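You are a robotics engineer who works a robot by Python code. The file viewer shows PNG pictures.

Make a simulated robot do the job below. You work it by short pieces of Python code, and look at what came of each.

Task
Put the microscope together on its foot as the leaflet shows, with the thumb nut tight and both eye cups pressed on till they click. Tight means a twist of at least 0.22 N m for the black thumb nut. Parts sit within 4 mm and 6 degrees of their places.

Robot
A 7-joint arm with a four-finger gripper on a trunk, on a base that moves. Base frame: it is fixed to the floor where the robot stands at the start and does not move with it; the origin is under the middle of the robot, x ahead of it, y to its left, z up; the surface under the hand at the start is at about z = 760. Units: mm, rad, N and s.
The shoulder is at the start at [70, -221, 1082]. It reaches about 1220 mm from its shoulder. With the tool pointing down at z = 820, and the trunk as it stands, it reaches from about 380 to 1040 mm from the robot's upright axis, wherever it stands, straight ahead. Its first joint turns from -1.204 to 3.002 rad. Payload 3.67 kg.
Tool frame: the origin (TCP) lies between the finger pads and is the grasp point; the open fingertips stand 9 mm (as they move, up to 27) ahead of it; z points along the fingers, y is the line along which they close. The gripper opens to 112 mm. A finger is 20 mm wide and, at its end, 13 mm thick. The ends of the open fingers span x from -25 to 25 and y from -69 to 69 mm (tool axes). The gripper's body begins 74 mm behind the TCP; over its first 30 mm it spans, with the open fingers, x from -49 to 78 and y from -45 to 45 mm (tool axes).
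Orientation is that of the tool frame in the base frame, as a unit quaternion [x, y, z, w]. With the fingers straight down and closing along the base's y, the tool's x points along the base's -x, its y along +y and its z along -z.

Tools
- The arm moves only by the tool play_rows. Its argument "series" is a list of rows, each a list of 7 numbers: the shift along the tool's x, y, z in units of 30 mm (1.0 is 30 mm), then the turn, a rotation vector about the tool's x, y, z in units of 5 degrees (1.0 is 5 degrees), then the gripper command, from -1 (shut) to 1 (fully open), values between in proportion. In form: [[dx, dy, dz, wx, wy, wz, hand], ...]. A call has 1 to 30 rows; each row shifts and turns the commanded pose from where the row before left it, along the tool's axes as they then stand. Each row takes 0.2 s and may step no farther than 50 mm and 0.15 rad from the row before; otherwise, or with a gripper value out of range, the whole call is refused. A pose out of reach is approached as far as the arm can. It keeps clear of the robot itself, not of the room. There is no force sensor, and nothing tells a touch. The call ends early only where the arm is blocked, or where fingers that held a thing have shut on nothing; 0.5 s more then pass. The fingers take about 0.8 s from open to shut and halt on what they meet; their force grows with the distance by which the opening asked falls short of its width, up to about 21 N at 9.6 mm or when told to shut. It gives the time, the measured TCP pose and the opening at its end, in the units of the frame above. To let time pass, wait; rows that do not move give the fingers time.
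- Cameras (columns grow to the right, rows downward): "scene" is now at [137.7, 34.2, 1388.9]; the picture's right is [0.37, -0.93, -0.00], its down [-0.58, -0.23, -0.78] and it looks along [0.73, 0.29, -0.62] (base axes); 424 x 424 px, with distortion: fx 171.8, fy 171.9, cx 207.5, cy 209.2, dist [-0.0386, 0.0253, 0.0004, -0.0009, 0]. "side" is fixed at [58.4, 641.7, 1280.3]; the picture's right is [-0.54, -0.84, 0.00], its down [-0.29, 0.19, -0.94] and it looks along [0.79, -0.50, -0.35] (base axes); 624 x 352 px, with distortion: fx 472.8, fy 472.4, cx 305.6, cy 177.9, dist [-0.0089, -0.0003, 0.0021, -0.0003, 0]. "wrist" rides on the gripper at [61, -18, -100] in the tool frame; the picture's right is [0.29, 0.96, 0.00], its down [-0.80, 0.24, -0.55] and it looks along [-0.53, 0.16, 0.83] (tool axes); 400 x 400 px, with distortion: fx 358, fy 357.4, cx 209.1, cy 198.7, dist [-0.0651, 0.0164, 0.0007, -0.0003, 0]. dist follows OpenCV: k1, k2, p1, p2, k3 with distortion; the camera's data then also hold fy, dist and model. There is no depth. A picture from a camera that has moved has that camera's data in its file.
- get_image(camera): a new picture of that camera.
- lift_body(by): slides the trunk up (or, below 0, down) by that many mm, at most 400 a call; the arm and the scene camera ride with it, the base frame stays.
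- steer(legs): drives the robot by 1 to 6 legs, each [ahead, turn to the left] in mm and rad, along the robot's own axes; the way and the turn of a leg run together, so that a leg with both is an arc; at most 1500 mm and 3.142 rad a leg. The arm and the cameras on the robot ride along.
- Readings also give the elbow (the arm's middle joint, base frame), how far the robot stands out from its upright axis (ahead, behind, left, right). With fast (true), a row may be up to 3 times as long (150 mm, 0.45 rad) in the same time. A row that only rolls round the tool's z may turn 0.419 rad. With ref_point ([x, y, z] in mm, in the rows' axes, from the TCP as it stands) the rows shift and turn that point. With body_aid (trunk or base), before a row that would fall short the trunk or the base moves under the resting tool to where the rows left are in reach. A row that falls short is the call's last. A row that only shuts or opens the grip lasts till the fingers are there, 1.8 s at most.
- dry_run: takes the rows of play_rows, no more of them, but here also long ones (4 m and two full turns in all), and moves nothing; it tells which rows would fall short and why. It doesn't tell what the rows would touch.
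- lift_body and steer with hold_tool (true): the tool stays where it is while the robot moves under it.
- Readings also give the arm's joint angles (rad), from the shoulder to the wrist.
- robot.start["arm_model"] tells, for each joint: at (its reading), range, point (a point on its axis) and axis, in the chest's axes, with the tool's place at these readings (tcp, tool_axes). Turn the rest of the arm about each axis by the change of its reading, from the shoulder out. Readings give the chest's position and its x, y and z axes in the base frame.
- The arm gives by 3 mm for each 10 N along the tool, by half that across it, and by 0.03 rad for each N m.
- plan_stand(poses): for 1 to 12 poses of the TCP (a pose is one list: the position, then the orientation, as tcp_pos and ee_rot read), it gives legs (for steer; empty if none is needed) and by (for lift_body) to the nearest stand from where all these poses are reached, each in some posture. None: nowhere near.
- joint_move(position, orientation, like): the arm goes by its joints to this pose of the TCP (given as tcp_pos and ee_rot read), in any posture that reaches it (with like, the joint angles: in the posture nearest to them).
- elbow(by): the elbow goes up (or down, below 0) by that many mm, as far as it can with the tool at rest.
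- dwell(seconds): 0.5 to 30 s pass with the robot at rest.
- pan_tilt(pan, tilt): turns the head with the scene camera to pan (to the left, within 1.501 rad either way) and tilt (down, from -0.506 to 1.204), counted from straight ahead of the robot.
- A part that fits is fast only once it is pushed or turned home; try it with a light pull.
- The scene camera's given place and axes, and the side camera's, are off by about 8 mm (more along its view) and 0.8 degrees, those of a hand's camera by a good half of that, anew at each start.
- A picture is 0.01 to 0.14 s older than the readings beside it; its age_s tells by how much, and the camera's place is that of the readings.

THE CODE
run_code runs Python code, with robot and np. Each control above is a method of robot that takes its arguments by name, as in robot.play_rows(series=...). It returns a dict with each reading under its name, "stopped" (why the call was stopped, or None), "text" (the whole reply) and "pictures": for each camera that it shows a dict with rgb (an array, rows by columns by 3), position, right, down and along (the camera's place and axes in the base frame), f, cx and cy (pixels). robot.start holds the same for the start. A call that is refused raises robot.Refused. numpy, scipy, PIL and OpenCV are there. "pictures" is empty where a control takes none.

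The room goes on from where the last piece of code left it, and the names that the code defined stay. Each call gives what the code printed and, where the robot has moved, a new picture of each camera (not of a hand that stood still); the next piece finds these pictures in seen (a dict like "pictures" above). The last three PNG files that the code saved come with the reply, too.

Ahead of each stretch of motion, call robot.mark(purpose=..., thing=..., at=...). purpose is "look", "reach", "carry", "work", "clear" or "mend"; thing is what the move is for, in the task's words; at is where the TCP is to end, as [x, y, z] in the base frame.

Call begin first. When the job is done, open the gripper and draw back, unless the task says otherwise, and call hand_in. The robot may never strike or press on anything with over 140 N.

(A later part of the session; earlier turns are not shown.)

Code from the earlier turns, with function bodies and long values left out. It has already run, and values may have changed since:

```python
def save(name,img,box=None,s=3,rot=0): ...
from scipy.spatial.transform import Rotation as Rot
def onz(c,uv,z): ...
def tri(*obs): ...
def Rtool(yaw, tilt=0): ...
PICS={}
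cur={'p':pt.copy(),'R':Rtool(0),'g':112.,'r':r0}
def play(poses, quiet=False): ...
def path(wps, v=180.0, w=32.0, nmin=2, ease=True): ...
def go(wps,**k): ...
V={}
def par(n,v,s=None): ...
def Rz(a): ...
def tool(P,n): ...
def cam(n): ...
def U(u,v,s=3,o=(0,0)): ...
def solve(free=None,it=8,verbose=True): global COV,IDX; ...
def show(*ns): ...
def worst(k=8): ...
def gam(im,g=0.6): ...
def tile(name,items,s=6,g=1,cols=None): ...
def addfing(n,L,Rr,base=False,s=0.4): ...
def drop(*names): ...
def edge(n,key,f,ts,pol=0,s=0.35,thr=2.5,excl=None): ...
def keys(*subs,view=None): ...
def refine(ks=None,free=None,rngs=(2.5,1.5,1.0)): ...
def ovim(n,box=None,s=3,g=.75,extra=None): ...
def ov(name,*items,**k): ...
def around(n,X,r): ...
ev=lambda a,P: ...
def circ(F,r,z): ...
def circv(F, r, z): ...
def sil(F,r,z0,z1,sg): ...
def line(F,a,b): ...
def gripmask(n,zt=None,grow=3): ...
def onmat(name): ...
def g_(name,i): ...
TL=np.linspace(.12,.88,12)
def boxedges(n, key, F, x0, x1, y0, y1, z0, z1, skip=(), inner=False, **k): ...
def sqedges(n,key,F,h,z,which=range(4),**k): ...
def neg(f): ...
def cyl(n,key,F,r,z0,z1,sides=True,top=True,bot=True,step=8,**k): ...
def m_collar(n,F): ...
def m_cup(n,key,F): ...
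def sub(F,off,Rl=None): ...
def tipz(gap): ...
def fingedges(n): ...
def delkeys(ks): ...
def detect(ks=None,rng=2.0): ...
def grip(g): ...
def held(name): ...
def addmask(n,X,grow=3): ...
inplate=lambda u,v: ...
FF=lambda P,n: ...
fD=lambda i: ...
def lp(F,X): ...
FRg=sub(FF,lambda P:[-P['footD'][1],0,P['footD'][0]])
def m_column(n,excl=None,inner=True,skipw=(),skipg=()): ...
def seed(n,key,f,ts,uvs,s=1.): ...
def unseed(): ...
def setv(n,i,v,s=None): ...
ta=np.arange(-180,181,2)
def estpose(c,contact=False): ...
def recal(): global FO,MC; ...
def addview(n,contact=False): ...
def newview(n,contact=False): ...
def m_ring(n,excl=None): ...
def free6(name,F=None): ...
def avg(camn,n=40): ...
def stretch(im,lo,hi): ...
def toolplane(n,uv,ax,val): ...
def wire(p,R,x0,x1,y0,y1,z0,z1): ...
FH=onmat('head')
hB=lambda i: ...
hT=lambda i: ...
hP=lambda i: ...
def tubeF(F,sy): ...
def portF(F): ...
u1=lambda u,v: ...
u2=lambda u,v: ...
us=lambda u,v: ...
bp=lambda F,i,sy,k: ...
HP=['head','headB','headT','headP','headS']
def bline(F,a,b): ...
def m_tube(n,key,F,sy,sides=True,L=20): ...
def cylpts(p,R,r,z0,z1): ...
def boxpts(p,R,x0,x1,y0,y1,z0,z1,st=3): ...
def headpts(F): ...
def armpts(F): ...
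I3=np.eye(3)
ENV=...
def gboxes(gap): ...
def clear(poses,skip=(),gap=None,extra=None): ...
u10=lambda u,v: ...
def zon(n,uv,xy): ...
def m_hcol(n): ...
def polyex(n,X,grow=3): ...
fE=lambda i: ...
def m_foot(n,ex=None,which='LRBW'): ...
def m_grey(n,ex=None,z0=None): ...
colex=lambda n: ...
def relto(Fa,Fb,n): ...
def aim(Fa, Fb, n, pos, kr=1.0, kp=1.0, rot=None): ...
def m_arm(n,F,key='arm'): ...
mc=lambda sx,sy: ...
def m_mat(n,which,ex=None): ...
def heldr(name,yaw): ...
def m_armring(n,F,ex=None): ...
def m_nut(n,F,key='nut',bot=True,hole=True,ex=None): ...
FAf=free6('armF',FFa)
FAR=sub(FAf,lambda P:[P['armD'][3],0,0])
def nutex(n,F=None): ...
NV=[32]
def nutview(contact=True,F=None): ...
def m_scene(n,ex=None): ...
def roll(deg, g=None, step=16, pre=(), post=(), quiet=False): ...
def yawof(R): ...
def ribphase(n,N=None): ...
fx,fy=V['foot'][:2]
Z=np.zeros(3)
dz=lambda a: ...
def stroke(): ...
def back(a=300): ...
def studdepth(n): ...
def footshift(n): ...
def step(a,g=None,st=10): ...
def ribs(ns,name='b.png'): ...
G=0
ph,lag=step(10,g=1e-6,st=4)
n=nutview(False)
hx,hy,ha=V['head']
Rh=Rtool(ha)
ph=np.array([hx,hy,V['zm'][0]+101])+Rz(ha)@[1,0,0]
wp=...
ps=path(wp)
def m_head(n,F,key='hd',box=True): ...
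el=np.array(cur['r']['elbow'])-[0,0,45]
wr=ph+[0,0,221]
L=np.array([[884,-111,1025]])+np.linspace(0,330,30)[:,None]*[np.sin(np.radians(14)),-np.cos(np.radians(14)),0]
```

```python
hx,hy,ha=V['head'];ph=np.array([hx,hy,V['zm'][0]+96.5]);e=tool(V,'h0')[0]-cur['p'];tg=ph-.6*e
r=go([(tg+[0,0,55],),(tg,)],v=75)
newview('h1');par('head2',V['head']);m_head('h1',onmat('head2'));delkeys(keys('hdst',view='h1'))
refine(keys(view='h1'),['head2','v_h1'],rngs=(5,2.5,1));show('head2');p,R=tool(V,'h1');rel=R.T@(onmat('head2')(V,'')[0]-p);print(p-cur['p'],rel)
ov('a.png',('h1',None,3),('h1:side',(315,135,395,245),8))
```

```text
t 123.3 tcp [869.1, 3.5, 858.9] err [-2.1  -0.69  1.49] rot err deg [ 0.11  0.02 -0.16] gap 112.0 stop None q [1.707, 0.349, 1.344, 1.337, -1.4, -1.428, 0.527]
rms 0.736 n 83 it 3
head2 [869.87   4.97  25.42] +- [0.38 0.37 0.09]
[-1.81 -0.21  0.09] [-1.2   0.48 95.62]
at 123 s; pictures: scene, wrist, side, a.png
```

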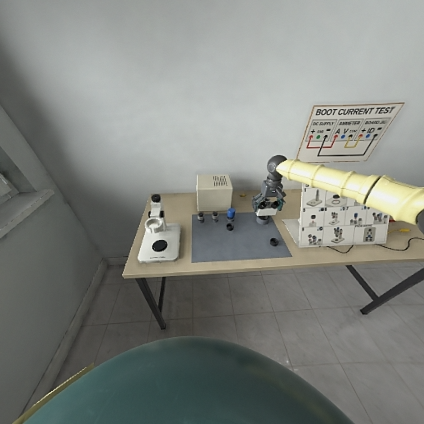

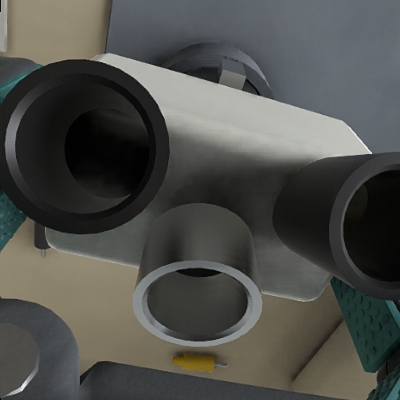

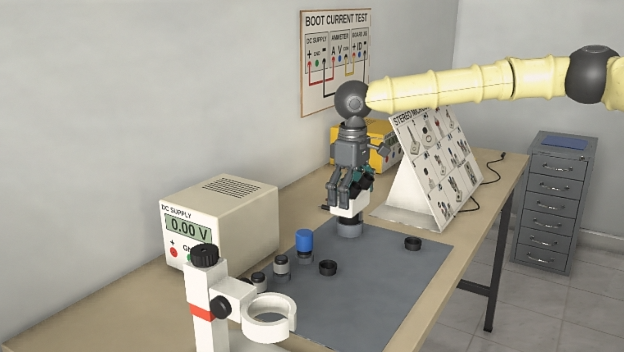

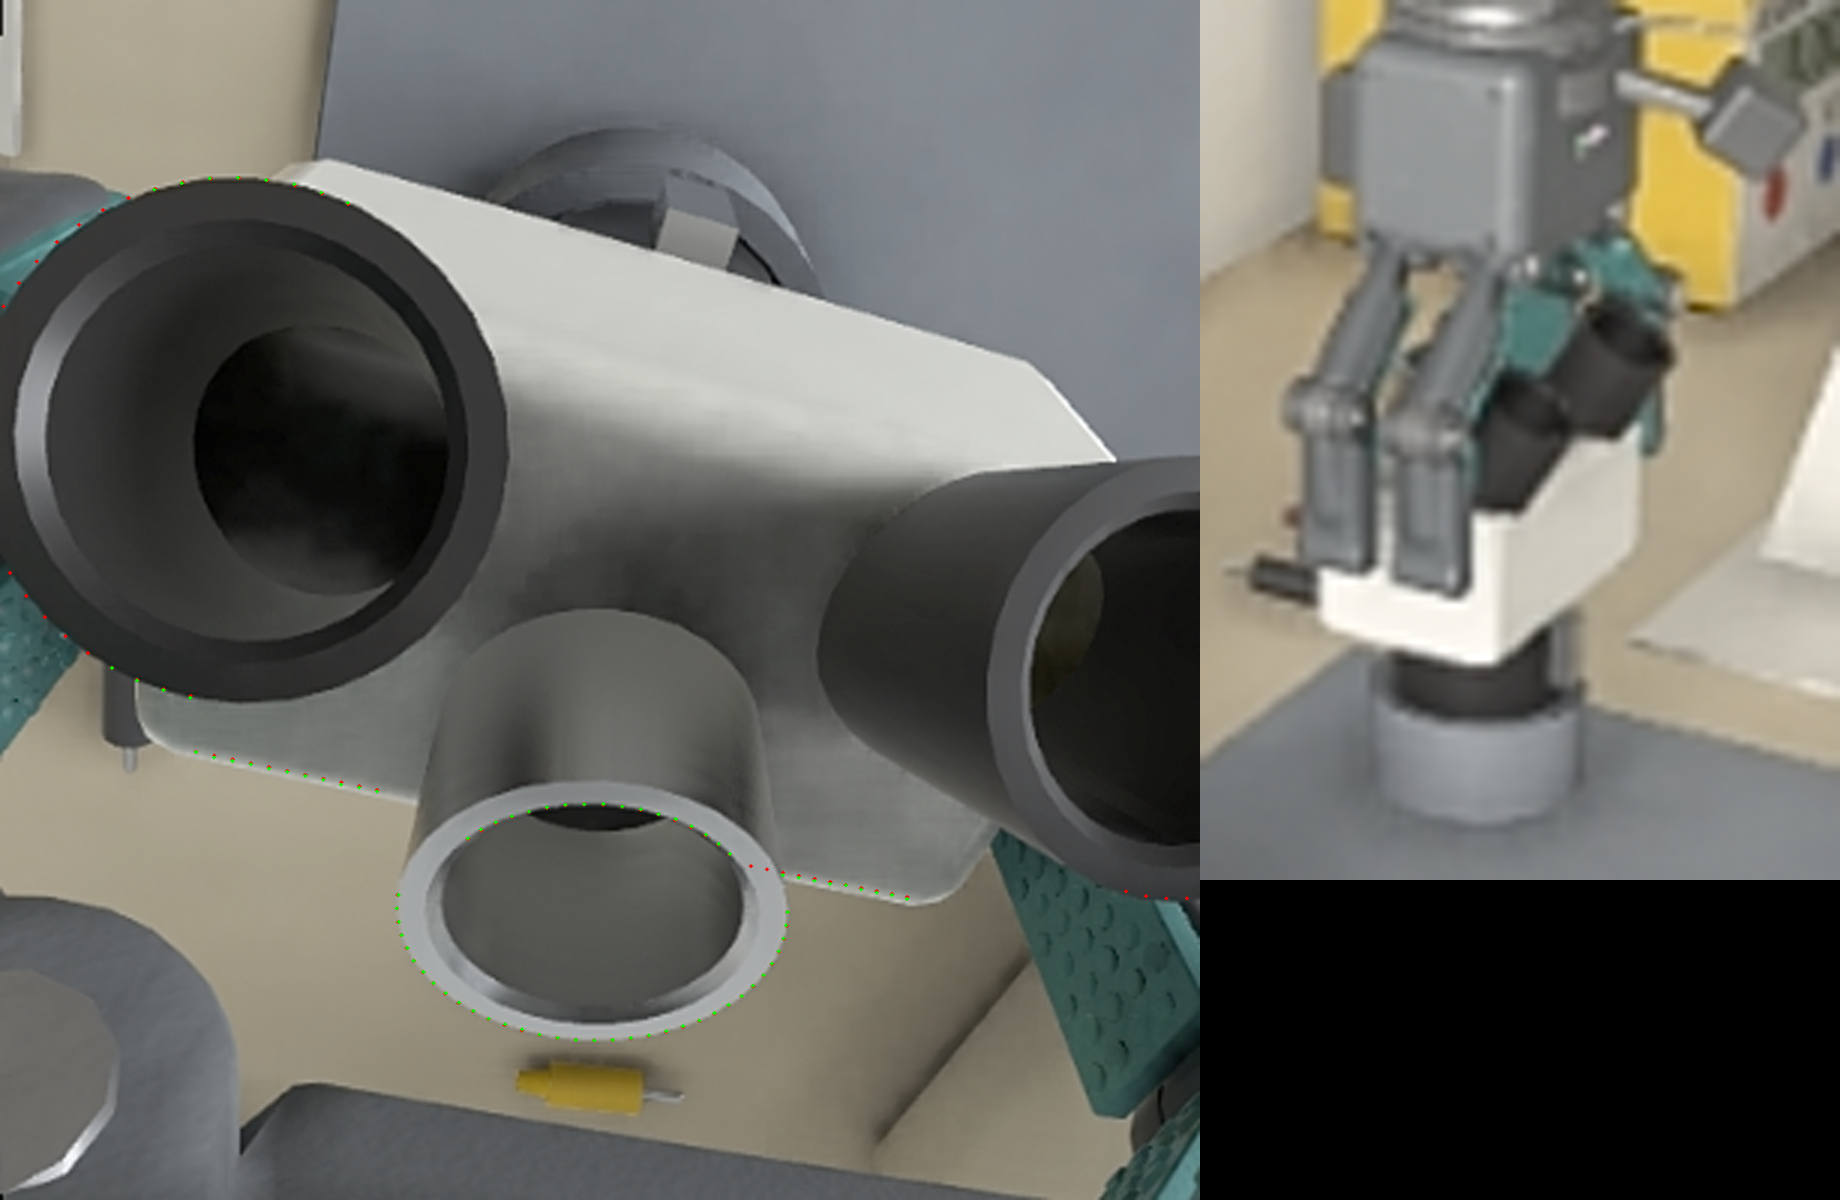

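```python
drop('head2');PICS['h1'].pop('mask')
par('tubeI',[13,11.7,1.3,24],[1,1,1,6]);tI=lambda i:g_('tubeI',i)
def m_headclose(n,F,key='hd'):
    m_head(n,F,key);delkeys(keys(key+'st',view=n))
    edge(n,key+'t-1',circv(tubeF(F,-1),hT(4),0),np.arange(60,301,6))
    edge(n,key+'t1',circv(tubeF(F,1),hT(4),0),np.arange(-100,101,6))
    for sy in (-1,1): edge(n,key+'tc%d'%sy,circv(tubeF(F,sy),tI(0),0),np.arange(0,360,8),thr=3)
    for sg in (-1,1): edge(n,key+'tLs%d'%sg,sil(tubeF(F,1),hT(4),-22,-2,sg),TL,thr=5)
    edge(n,key+'fb',bline(F,(0,-1,3),(0,1,3)),np.r_[.1:.93:.03])
m_headclose('h1',FH);m_mat('h1','R',lambda u,v:v>48)
edge('h1','hds',circv(FH,g_('headS',0),0),np.arange(-36,41,6),thr=1.5)
f=circv(tubeF(FH,-1),tI(1),neg(tI(3)))
seed('h1','tb',f,ta,[U(194,455),U(330,596),U(235,550),U(240,355)]);solve(['tubeI']);unseed()
edge('h1','hdtb',f,np.arange(90,250,8),thr=1.5);edge('h1','hdtbm',circv(tubeF(FH,-1),tI(1),neg(tI(2))),np.arange(130,230,8),thr=1.5)
refine(keys(view='h1'),rngs=(3,2,1));show(*HP,'tubeI');worst();ov('b.png','h1')
r=grip(80);newview('h2')
assert 94<r['finger_gap']<103
robot.mark(purpose='carry',thing='microscope head',at=[512,410.5,955])
r=go([(cur['p']+[0,0,42],)],v=50)
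newview('h3');PICS['h3'].pop('mask');ov('a.png',('h3',None,3),('h3:side',(315,135,395,245),9))
```

```text
rms 1.324 n 4 it 7
rms 0.48 n 6095 it 3
head [869.94   4.79  25.26] +- [0.3  0.2  0.05]
headB [-28.56  23.92  49.02  60.56 105.77] +- [0.28 0.35 0.11 0.2  0.29]
headT [-30.12  31.98 134.18  29.77  15.44  12.  ] +- [0.3  0.05 0.18 0.1  0.02 2.  ]
headP [ 11.   129.14  16.98  14.52] +- [0.31 0.2  0.05 0.06]
headS [33.03 26.   25.3 ] +- [0.25 4.   0.39]
tubeI [13.03 12.13  2.1  33.79] +- [0.02 0.17 0.46 0.73]
[(2.7, ('h1', 'hdtb')), (2.2, ('w3', ('f', 1, 0, True))), (2.1, ('w3', ('f', -1, 2, True))), (1.9, ('w1', ('f', 1, 2, False))), (1.8, ('w6', 'army1z1')), (1.7, ('w3', ('f', -1, 0, True))), (1.6, ('w2', 'hdt1s1')), (1.5, ('w6', 'army0z1'))]
t 123.9 tcp [869.0, 3.5, 859.1] err [-2.2  -0.69  1.69] rot err deg [ 0.11  0.02 -0.16] gap 100.1 stop None q [1.709, 0.349, 1.344, 1.337, -1.4, -1.428, 0.527]
t 125.4 tcp [869.4, 3.4, 900.6] err [-1.8  -0.79  1.19] rot err deg [ 0.2   0.16 -0.16] gap 100.1 stop None q [1.747, 0.351, 1.365, 1.333, -1.372, -1.471, 0.52]
at 125 s; pictures: scene, wrist, side, b.png, a.png
```

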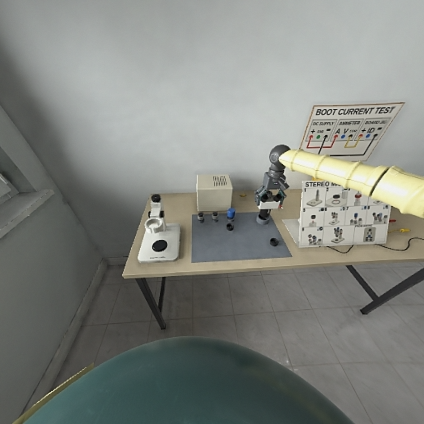

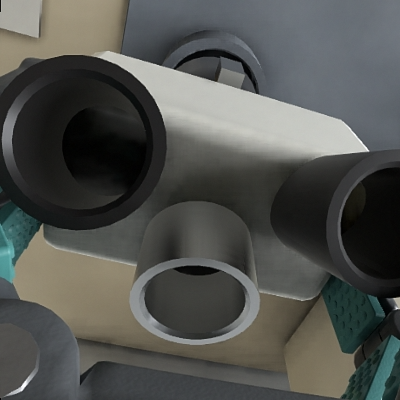

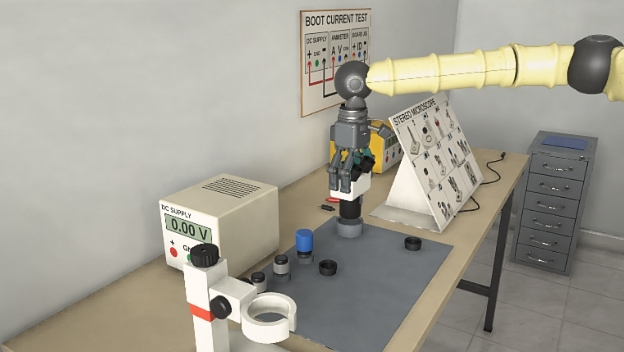

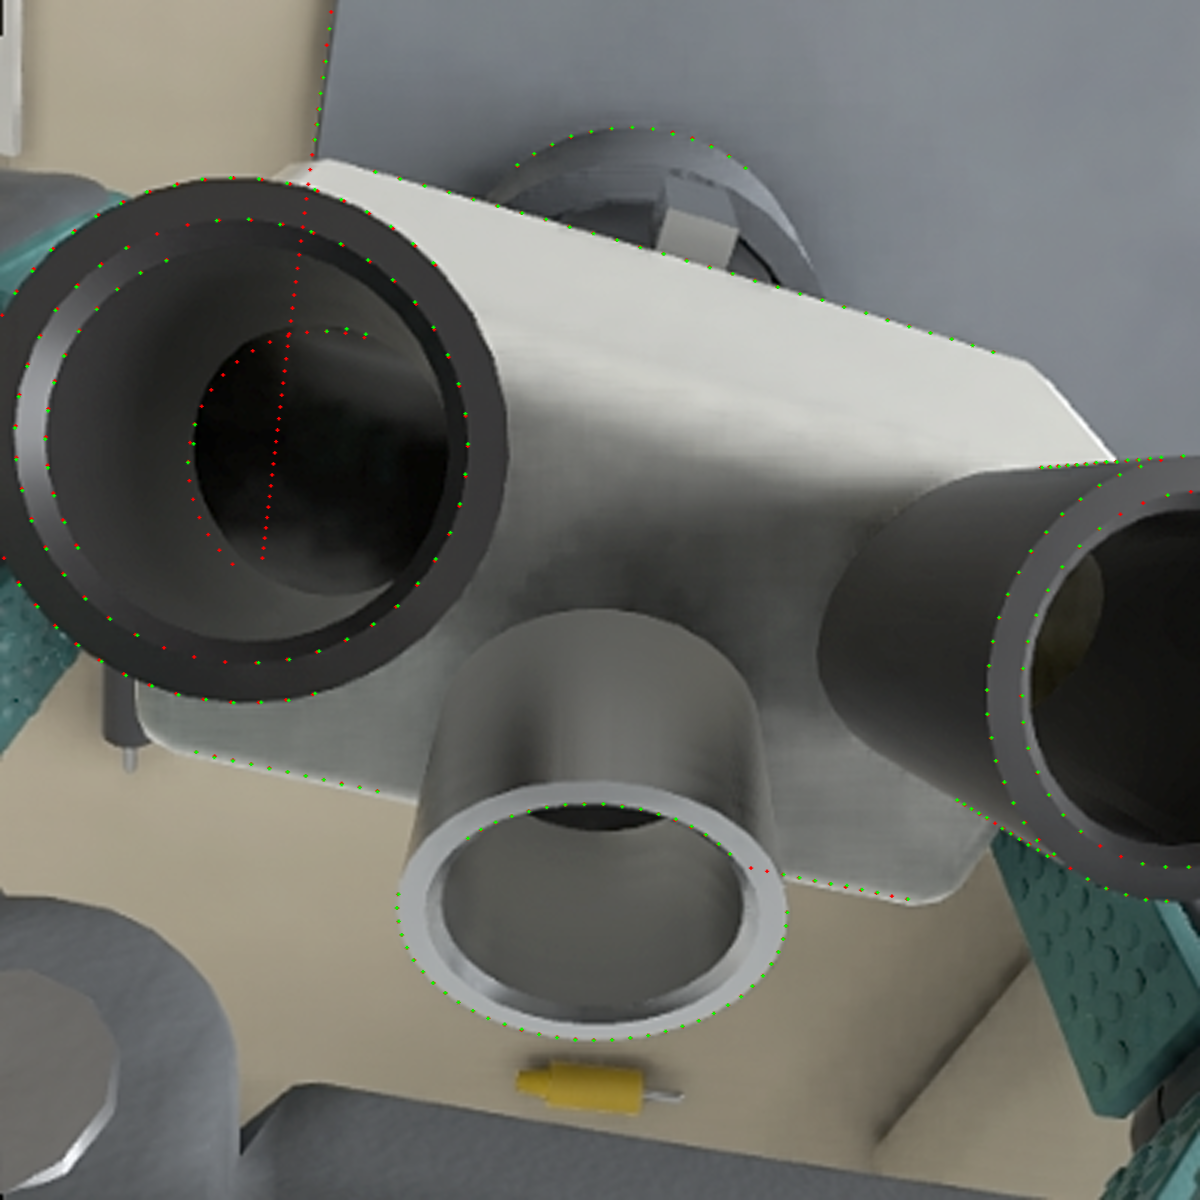

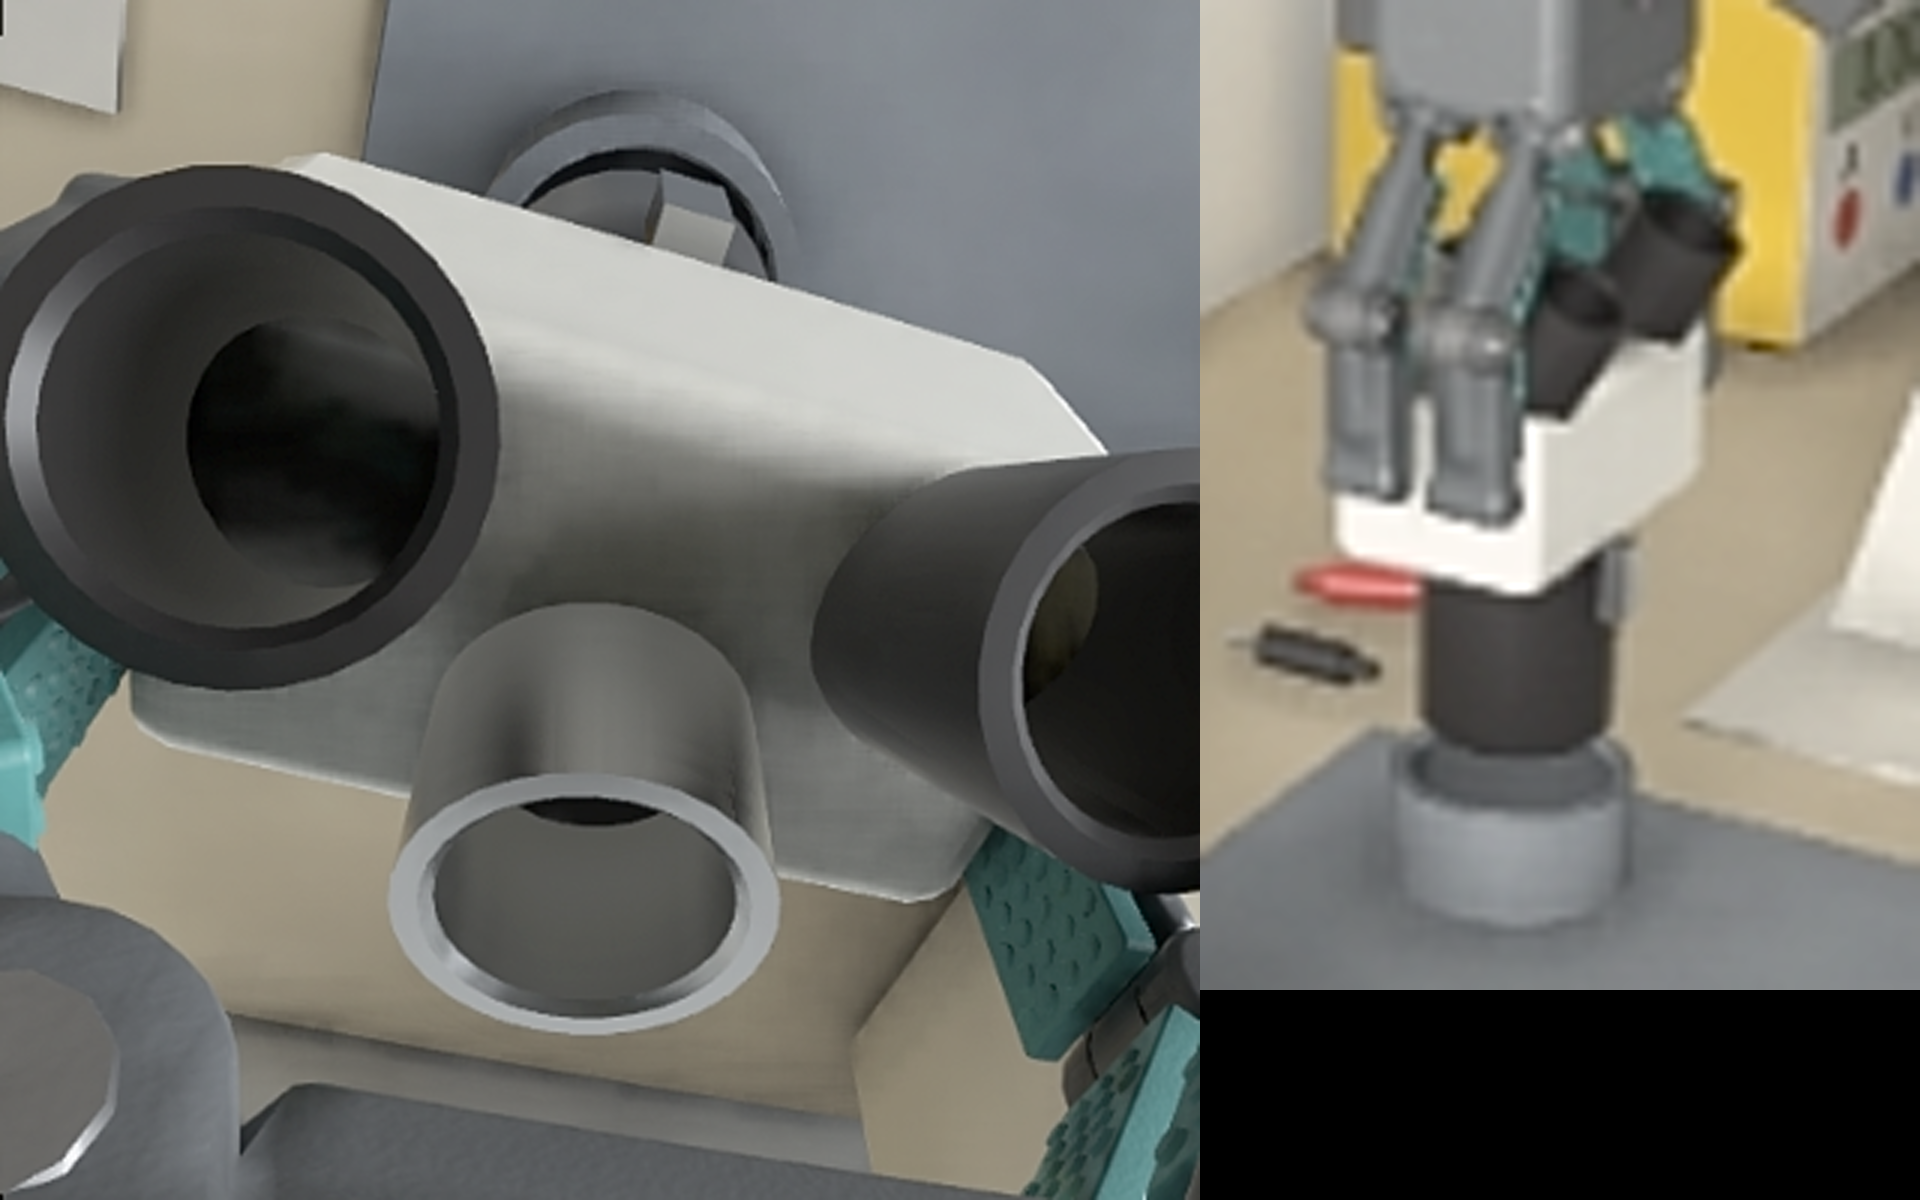

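```python
delkeys(keys('hdtb',view='h1'))
# the arm as clamped by the nut
delkeys(keys(view='w29:side')+keys('aR',view='w32:side')+keys('aR','aH',view='w32'))
par('armF',[0,0,894,0,0,-.3],[.2,.2,.4,.05,.05,.5]);m_armring('h0:side',FAf);refine(keys(view='h0:side'),rngs=(2,1));show('armF',*HP)
rc,rR=FAR(V,'');print(rc);Rr=Rtool(yawof(rR));print(yawof(rR))
tg=np.array([rc[0],rc[1],0])
wp=[(cur['p']+[-8,8,45],),([770,100,1025],),([600,290,1052],),(tg+[6,-14,1046],Rr),(tg+[0,0,1030],)]
ps=path(wp,v=160);print(len(ps),clear(ps,skip=('head',),gap=100,extra=[(-27,30,-50,50,-45,36),(-27,35,-27,27,36,97)]))
r=play(ps)
newview('h4');PICS['h4'].pop('mask');ov('a.png',('h4',None,3),('h4:side',(205,165,325,352),6))
```

```text
rms 0.474 n 6007 it 0
armF [ -0.03  -0.02 894.14   0.01  -0.    -0.48] +- [0.18 0.2  0.32 0.05 0.05 0.22]
head [869.93   4.79  25.26] +- [0.3  0.2  0.05]
headB [-28.55  23.94  49.01  60.55 105.75] +- [0.28 0.35 0.11 0.2  0.29]
headT [-30.1   31.98 134.16  29.84  15.44  12.  ] +- [0.29 0.05 0.18 0.12 0.03 2.  ]
headP [ 11.02 129.12  16.98  14.52] +- [0.31 0.21 0.05 0.06]
headS [33.02 26.   25.31] +- [0.25 4.   0.39]
[511.58 411.46 894.15]
24.814923723736765
21 {'arm': (5.7, 20, 17)}
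t 130.1 tcp [508.9, 411.4, 1031.6] err [-2.68 -0.06  1.6 ] rot err deg [0.11 0.02 0.14] gap 100.1 stop None q [1.976, -0.227, 1.539, 1.477, -1.162, -1.487, 1.246]
at 130 s; pictures: scene, wrist, side, a.png
```

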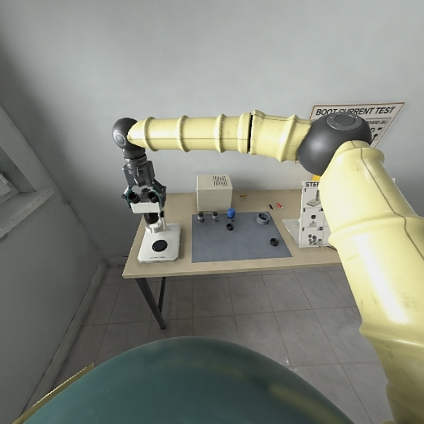

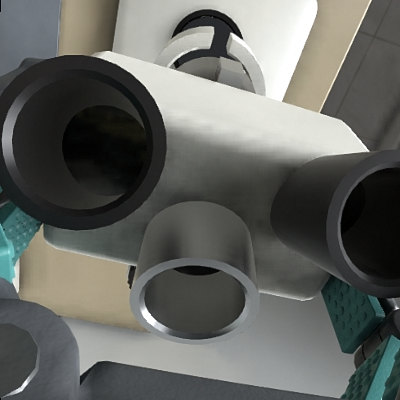

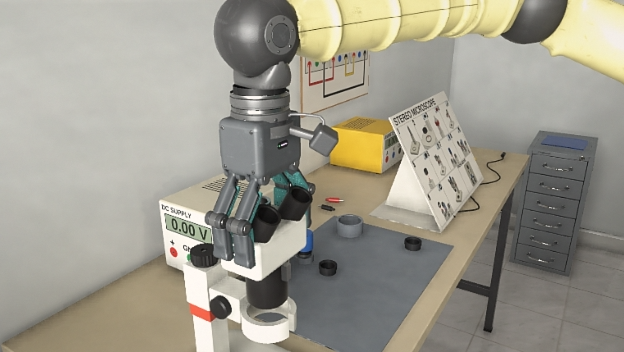

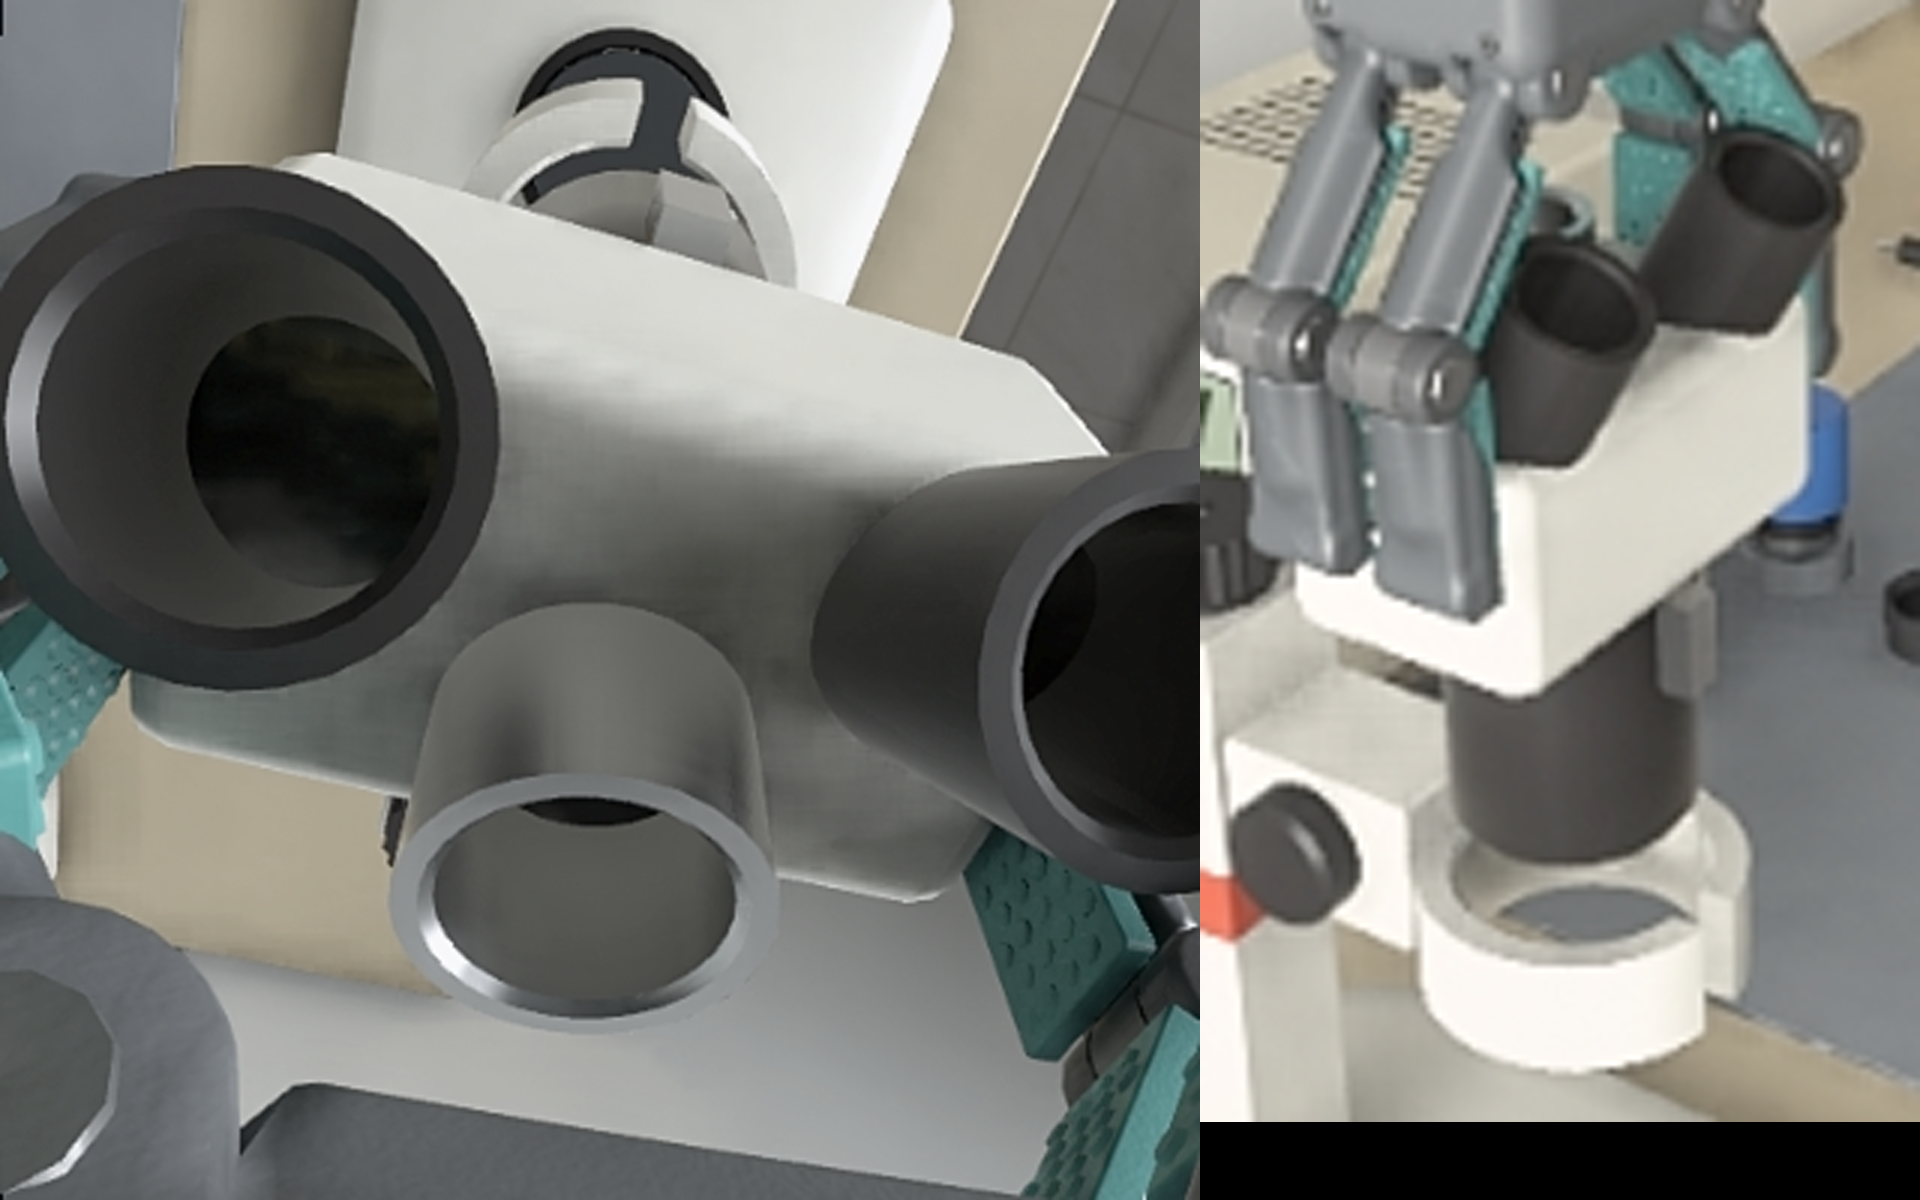

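```python
par('hhead',[-.7,0,95.7,0,0,0],[1,1,.7,.4,.4,.7]);Fhh=held('hhead')
par('barrel',[0,25.5,1.5,26],[2,1,2,1])   # axis x offset, radius, z of lower edge, ring bore
def barF(F): return sub(F,lambda P:[P['barrel'][0],0,0])
delkeys(keys('hdbar'))
Fb=barF(Fhh);bR=g_('barrel',1);bZ=g_('barrel',2)
def m_heldhead(n,side=True,zs=(6,26)):
    m_headclose(n,Fhh,'hh');delkeys(keys('hhbt',view=n))
    hex_=polyex(n,headpts(Fhh)[::3]*[1,1,1],1)
    above=lambda u,v:v>min(50+(u-108)*.295,125) or (u<110 and v>52)
    edge(n,'barB',circv(Fb,bR,bZ),np.arange(-48,2,4),excl=above,thr=3)
    m_foot(n,above,'LR');m_mat(n,'L',above)
    edge(n,'ringOB',circv(FRg,fD(3),0),np.arange(-60,61,6))
    if side:
        ns=n+':side'
        for sg in (-1,1): edge(ns,'barS%d'%sg,sil(Fb,bR,*zs,sg),TL,thr=3)
        edge(ns,'barB',circv(Fb,bR,bZ),np.arange(-55,56,6));m_tube(ns,'hh',Fhh,-1,L=18);edge(ns,'hhfb',bline(Fhh,(0,-1,3),(0,1,3)),TL)
        edge(ns,'aRb',circv(FAR,g_('armD',4),0),np.r_[-72:35:6])
m_heldhead('h4')
edge('h4','aRob',circ(FAR,g_('armD',4),0),np.r_[12:40:3],thr=8);edge('h4','aRib',circ(FAR,g_('barrel',3),23),np.r_[18:60:3],thr=8)
refine(keys(view='h4')+keys(view='h4:side'),rngs=(4,2.5,1.5,1));show('hhead','barrel','armF','headT','v_h4');worst()
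FARf=sub(FAR,[0,0,0],Rz(180))
print(relto(Fb,FARf,'h4'),tool(V,'h4')[0]-cur['p'])
ov('a.png',('h4',(140,0,290,110),7),('h4:side',(225,240,315,352),8))
```

```text
rms 0.49 n 6416 it 3
hhead [-1.4   0.3  95.93 -0.13 -0.21 -0.23] +- [0.3  0.14 0.26 0.06 0.05 0.04]
barrel [-0.38 25.46  2.35 26.01] +- [0.3  0.09 0.27 0.11]
armF [ -0.21  -0.01 894.04   0.01   0.    -0.44] +- [0.16 0.2  0.28 0.05 0.05 0.15]
headT [-30.09  31.93 134.3   29.93  15.43  12.  ] +- [0.28 0.05 0.17 0.09 0.02 2.  ]
v_h4 [ 0.72  0.55  0.35 -0.1   0.06  0.02] +- [0.21 0.19 0.2  0.04 0.04 0.06]
[(2.1, ('w3', ('f', 1, 0, True))), (2.1, ('w3', ('f', -1, 2, True))), (1.9, ('w1', ('f', 1, 2, False))), (1.8, ('w6', 'army1z1')), (1.7, ('w2', 'hdt1s1')), (1.7, ('w3', ('f', -1, 0, True))), (1.6, ('h4:side', 'hht-1s1')), (1.6, ('h4', 'barB'))]
(array([-0.77,  2.11, 41.36]), array([ 0.18, -0.03,  0.33])) [-1.98  0.97  1.33]
at 130 s; pictures: a.png
```

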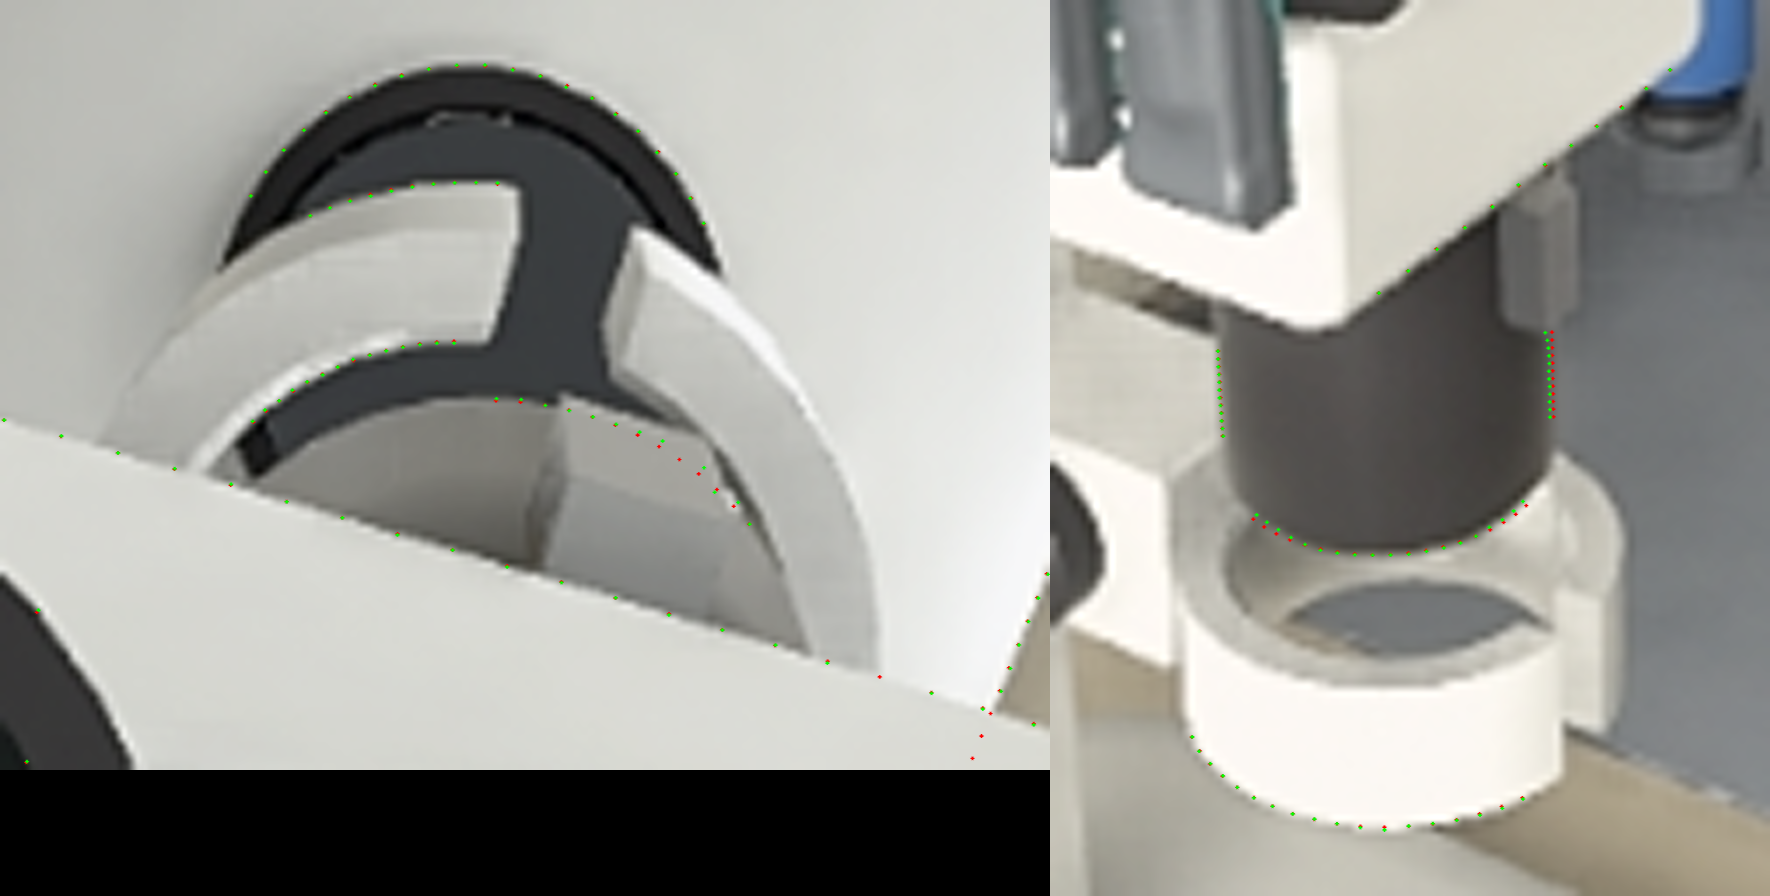

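```python
_mh=m_heldhead
def m_heldhead(n,**k):
    _mh(n,**k);edge(n,'barB',circv(Fb,bR,bZ),np.arange(0,44,4),thr=3)
edge('h4','barB',circv(Fb,bR,bZ),np.arange(0,44,4),thr=3)
refine(keys('bar'),rngs=(2,1));show('barrel');print(relto(Fb,FARf,'h4'))
u7=lambda u,v:U(u,v,7,(140,0))
q,Q=FARf(V,'');print('slot',(onz(cam('h4'),[u7(521,235),u7(492,340),u7(645,255),u7(613,372)],q[2]+25)-q)@Q)
q,Q=Fb(V,'h4');print('key',(onz(cam('h4'),[u7(566,470),u7(545,565),u7(727,520)],q[2]+50)-q)@Q,(onz(cam('h4'),[u7(560,395),u7(702,435)],q[2]+30)-q)@Q)
p1,R1=aim(Fb,FARf,'h4',[0,0,27],kr=.8,kp=.75);print(p1)
r=go([(p1+[0,0,6],R1),(p1,)],v=25)
newview('h5');PICS['h5'].pop('mask');m_heldhead('h5',zs=(10,26))
edge('h5','aRob',circ(FAR,g_('armD',4),0),np.r_[12:40:3],thr=8);edge('h5','aRib',circ(FAR,g_('barrel',3),23),np.r_[18:45:3],thr=8)
refine(keys(view='h5')+keys(view='h5:side'),rngs=(1.5,1));show('hhead','barrel','armF','v_h5')
print(relto(Fb,FARf,'h5'),tool(V,'h5')[0]-cur['p'])
ov('a.png',('h5',(140,0,290,110),7),('h5:side',(225,240,315,352),8))
```

```text
rms 0.489 n 6415 it 3
barrel [-0.09 25.65  2.16 26.02] +- [0.31 0.08 0.29 0.11]
(array([-0.49,  1.52, 41.31]), array([-0.05, -0.02,  0.19]))
slot [[-34.08  -5.3   25.  ]
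 [-26.01  -5.23  25.  ]
 [-35.44   4.3   25.  ]
 [-26.43   4.62  25.  ]]
key [[-31.6   -4.12  50.01]
 [-26.3   -3.71  50.01]
 [-31.55   5.24  50.02]] [[-31.62  -4.01  30.01]
 [-31.84   5.17  30.02]]
[ 512.24  410.47 1016.01]
t 131.1 tcp [510.1, 410.5, 1018.8] err [-2.14  0.03  2.79] rot err deg [ 0.08 -0.01  0.29] gap 100.1 stop None q [1.969, -0.225, 1.52, 1.487, -1.168, -1.468, 1.248]
rms 0.494 n 6827 it 3
hhead [-1.36 -0.31 95.95  0.11 -0.19 -0.11] +- [0.29 0.11 0.26 0.05 0.04 0.03]
barrel [-0.11 25.6   2.08 26.03] +- [0.29 0.06 0.24 0.09]
armF [ -0.2   -0.01 893.97   0.01   0.01  -0.4 ] +- [0.15 0.2  0.27 0.05 0.05 0.14]
v_h5 [-0.39  0.23  0.08  0.01  0.07  0.01] +- [0.19 0.17 0.18 0.04 0.04 0.06]
(array([-0.6 ,  0.06, 27.42]), array([ 0.06, -0.04,  0.16])) [-2.02  0.32  1.32]
at 131 s; pictures: scene, wrist, side, a.png
```

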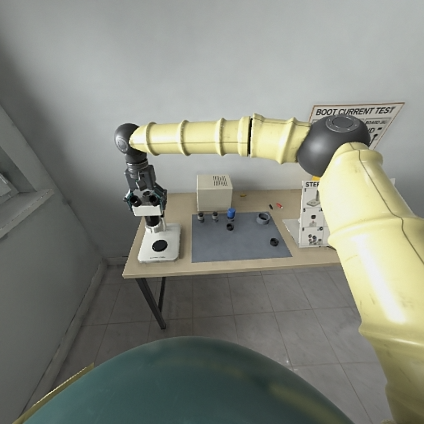

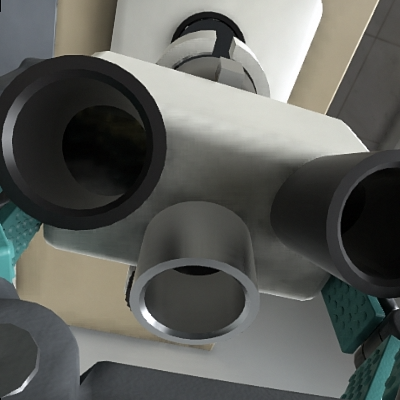

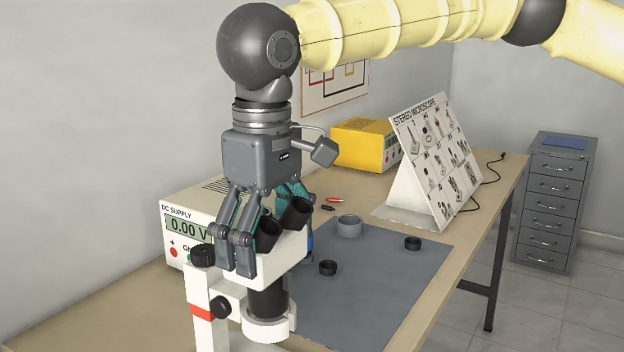

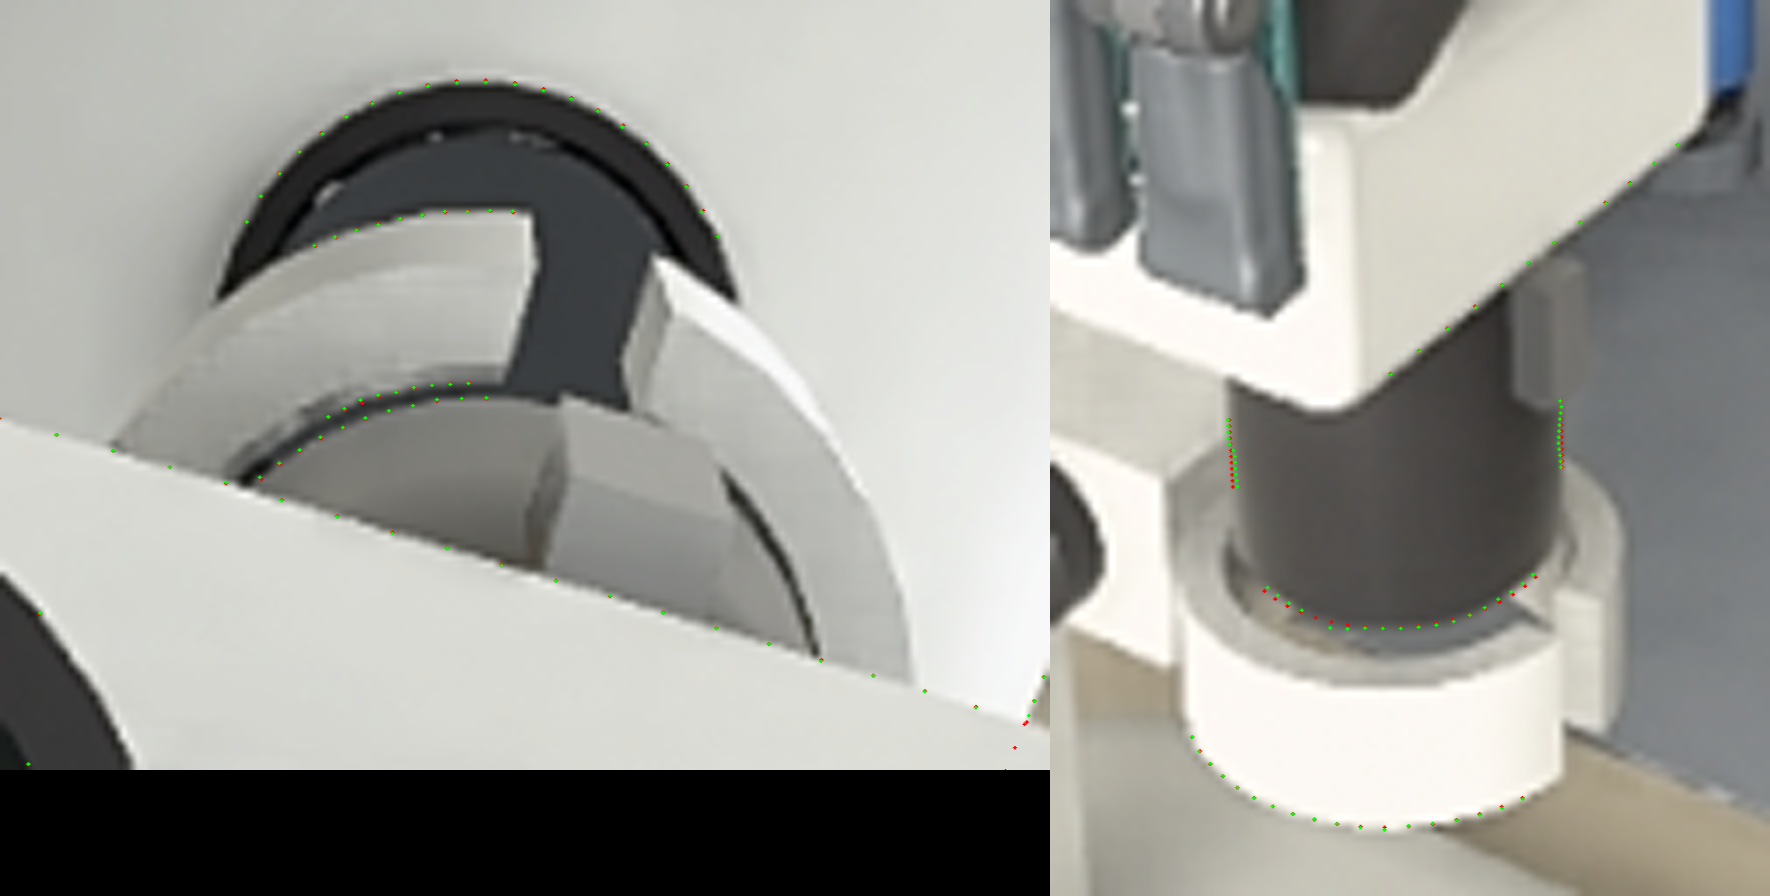

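```python
q,Q=Fb(V,'h4');X,e=tri((cam('h4'),u7(702,435)),(cam('h4:side'),U(1549-1050,333,8,(225,240))));print('key low corner',(X-q)@Q,e)
kz=((X-q)@Q)[2]
X,e=tri((cam('h4'),u7(727,520)),(cam('h4:side'),U(1546-1050,214,8,(225,240))));print('key top corner',(X-q)@Q,e)
p1,R1=aim(Fb,FARf,'h5',[0,0,25+3-kz],kr=.5,kp=.9);print(p1)
r=go([([p1[0],p1[1],cur['p'][2]-5],R1),(p1,)],v=25)
newview('h6',True);PICS['h6'].pop('mask');m_heldhead('h6',zs=(27,40));delkeys(keys('barB',view='h6')+keys('barB','barS',view='h6:side'))
edge('h6','aRob',circ(FAR,g_('armD',4),0),np.r_[12:30:3],thr=8)
refine(keys(view='h6')+keys(view='h6:side'),['v_h6'],rngs=(2,1))
print(relto(Fb,FARf,'h6'),tool(V,'h6')[0]-cur['p'])
ov('a.png',('h6',(140,0,290,110),7),('h6:side',(225,240,315,352),8))
tile('b.png',[(PICS['h6']['rgb'],(200,25,265,100))],16,.9)
```

```text
key low corner [-33.31   4.09  37.66] [array([-0.05, -0.34]), array([-0.11, -0.03])]
key top corner [-33.22   4.02  57.66] [array([-0.04, -0.3 ]), array([-0.09, -0.02])]
[512.62 410.76 979.06]
t 133.2 tcp [512.2, 411.8, 979.9] err [-0.42  1.04  0.84] rot err deg [-0.24  0.02 -0.21] gap 100.1 stop None q [1.941, -0.234, 1.478, 1.501, -1.192, -1.428, 1.265]
rms 0.556 n 327 it 2
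(array([ 0.35,  0.04, -9.35]), array([-0.17, -0.05, -0.36])) [-1.71  0.78  1.5 ]
at 133 s; pictures: scene, wrist, side, a.png, b.png
```

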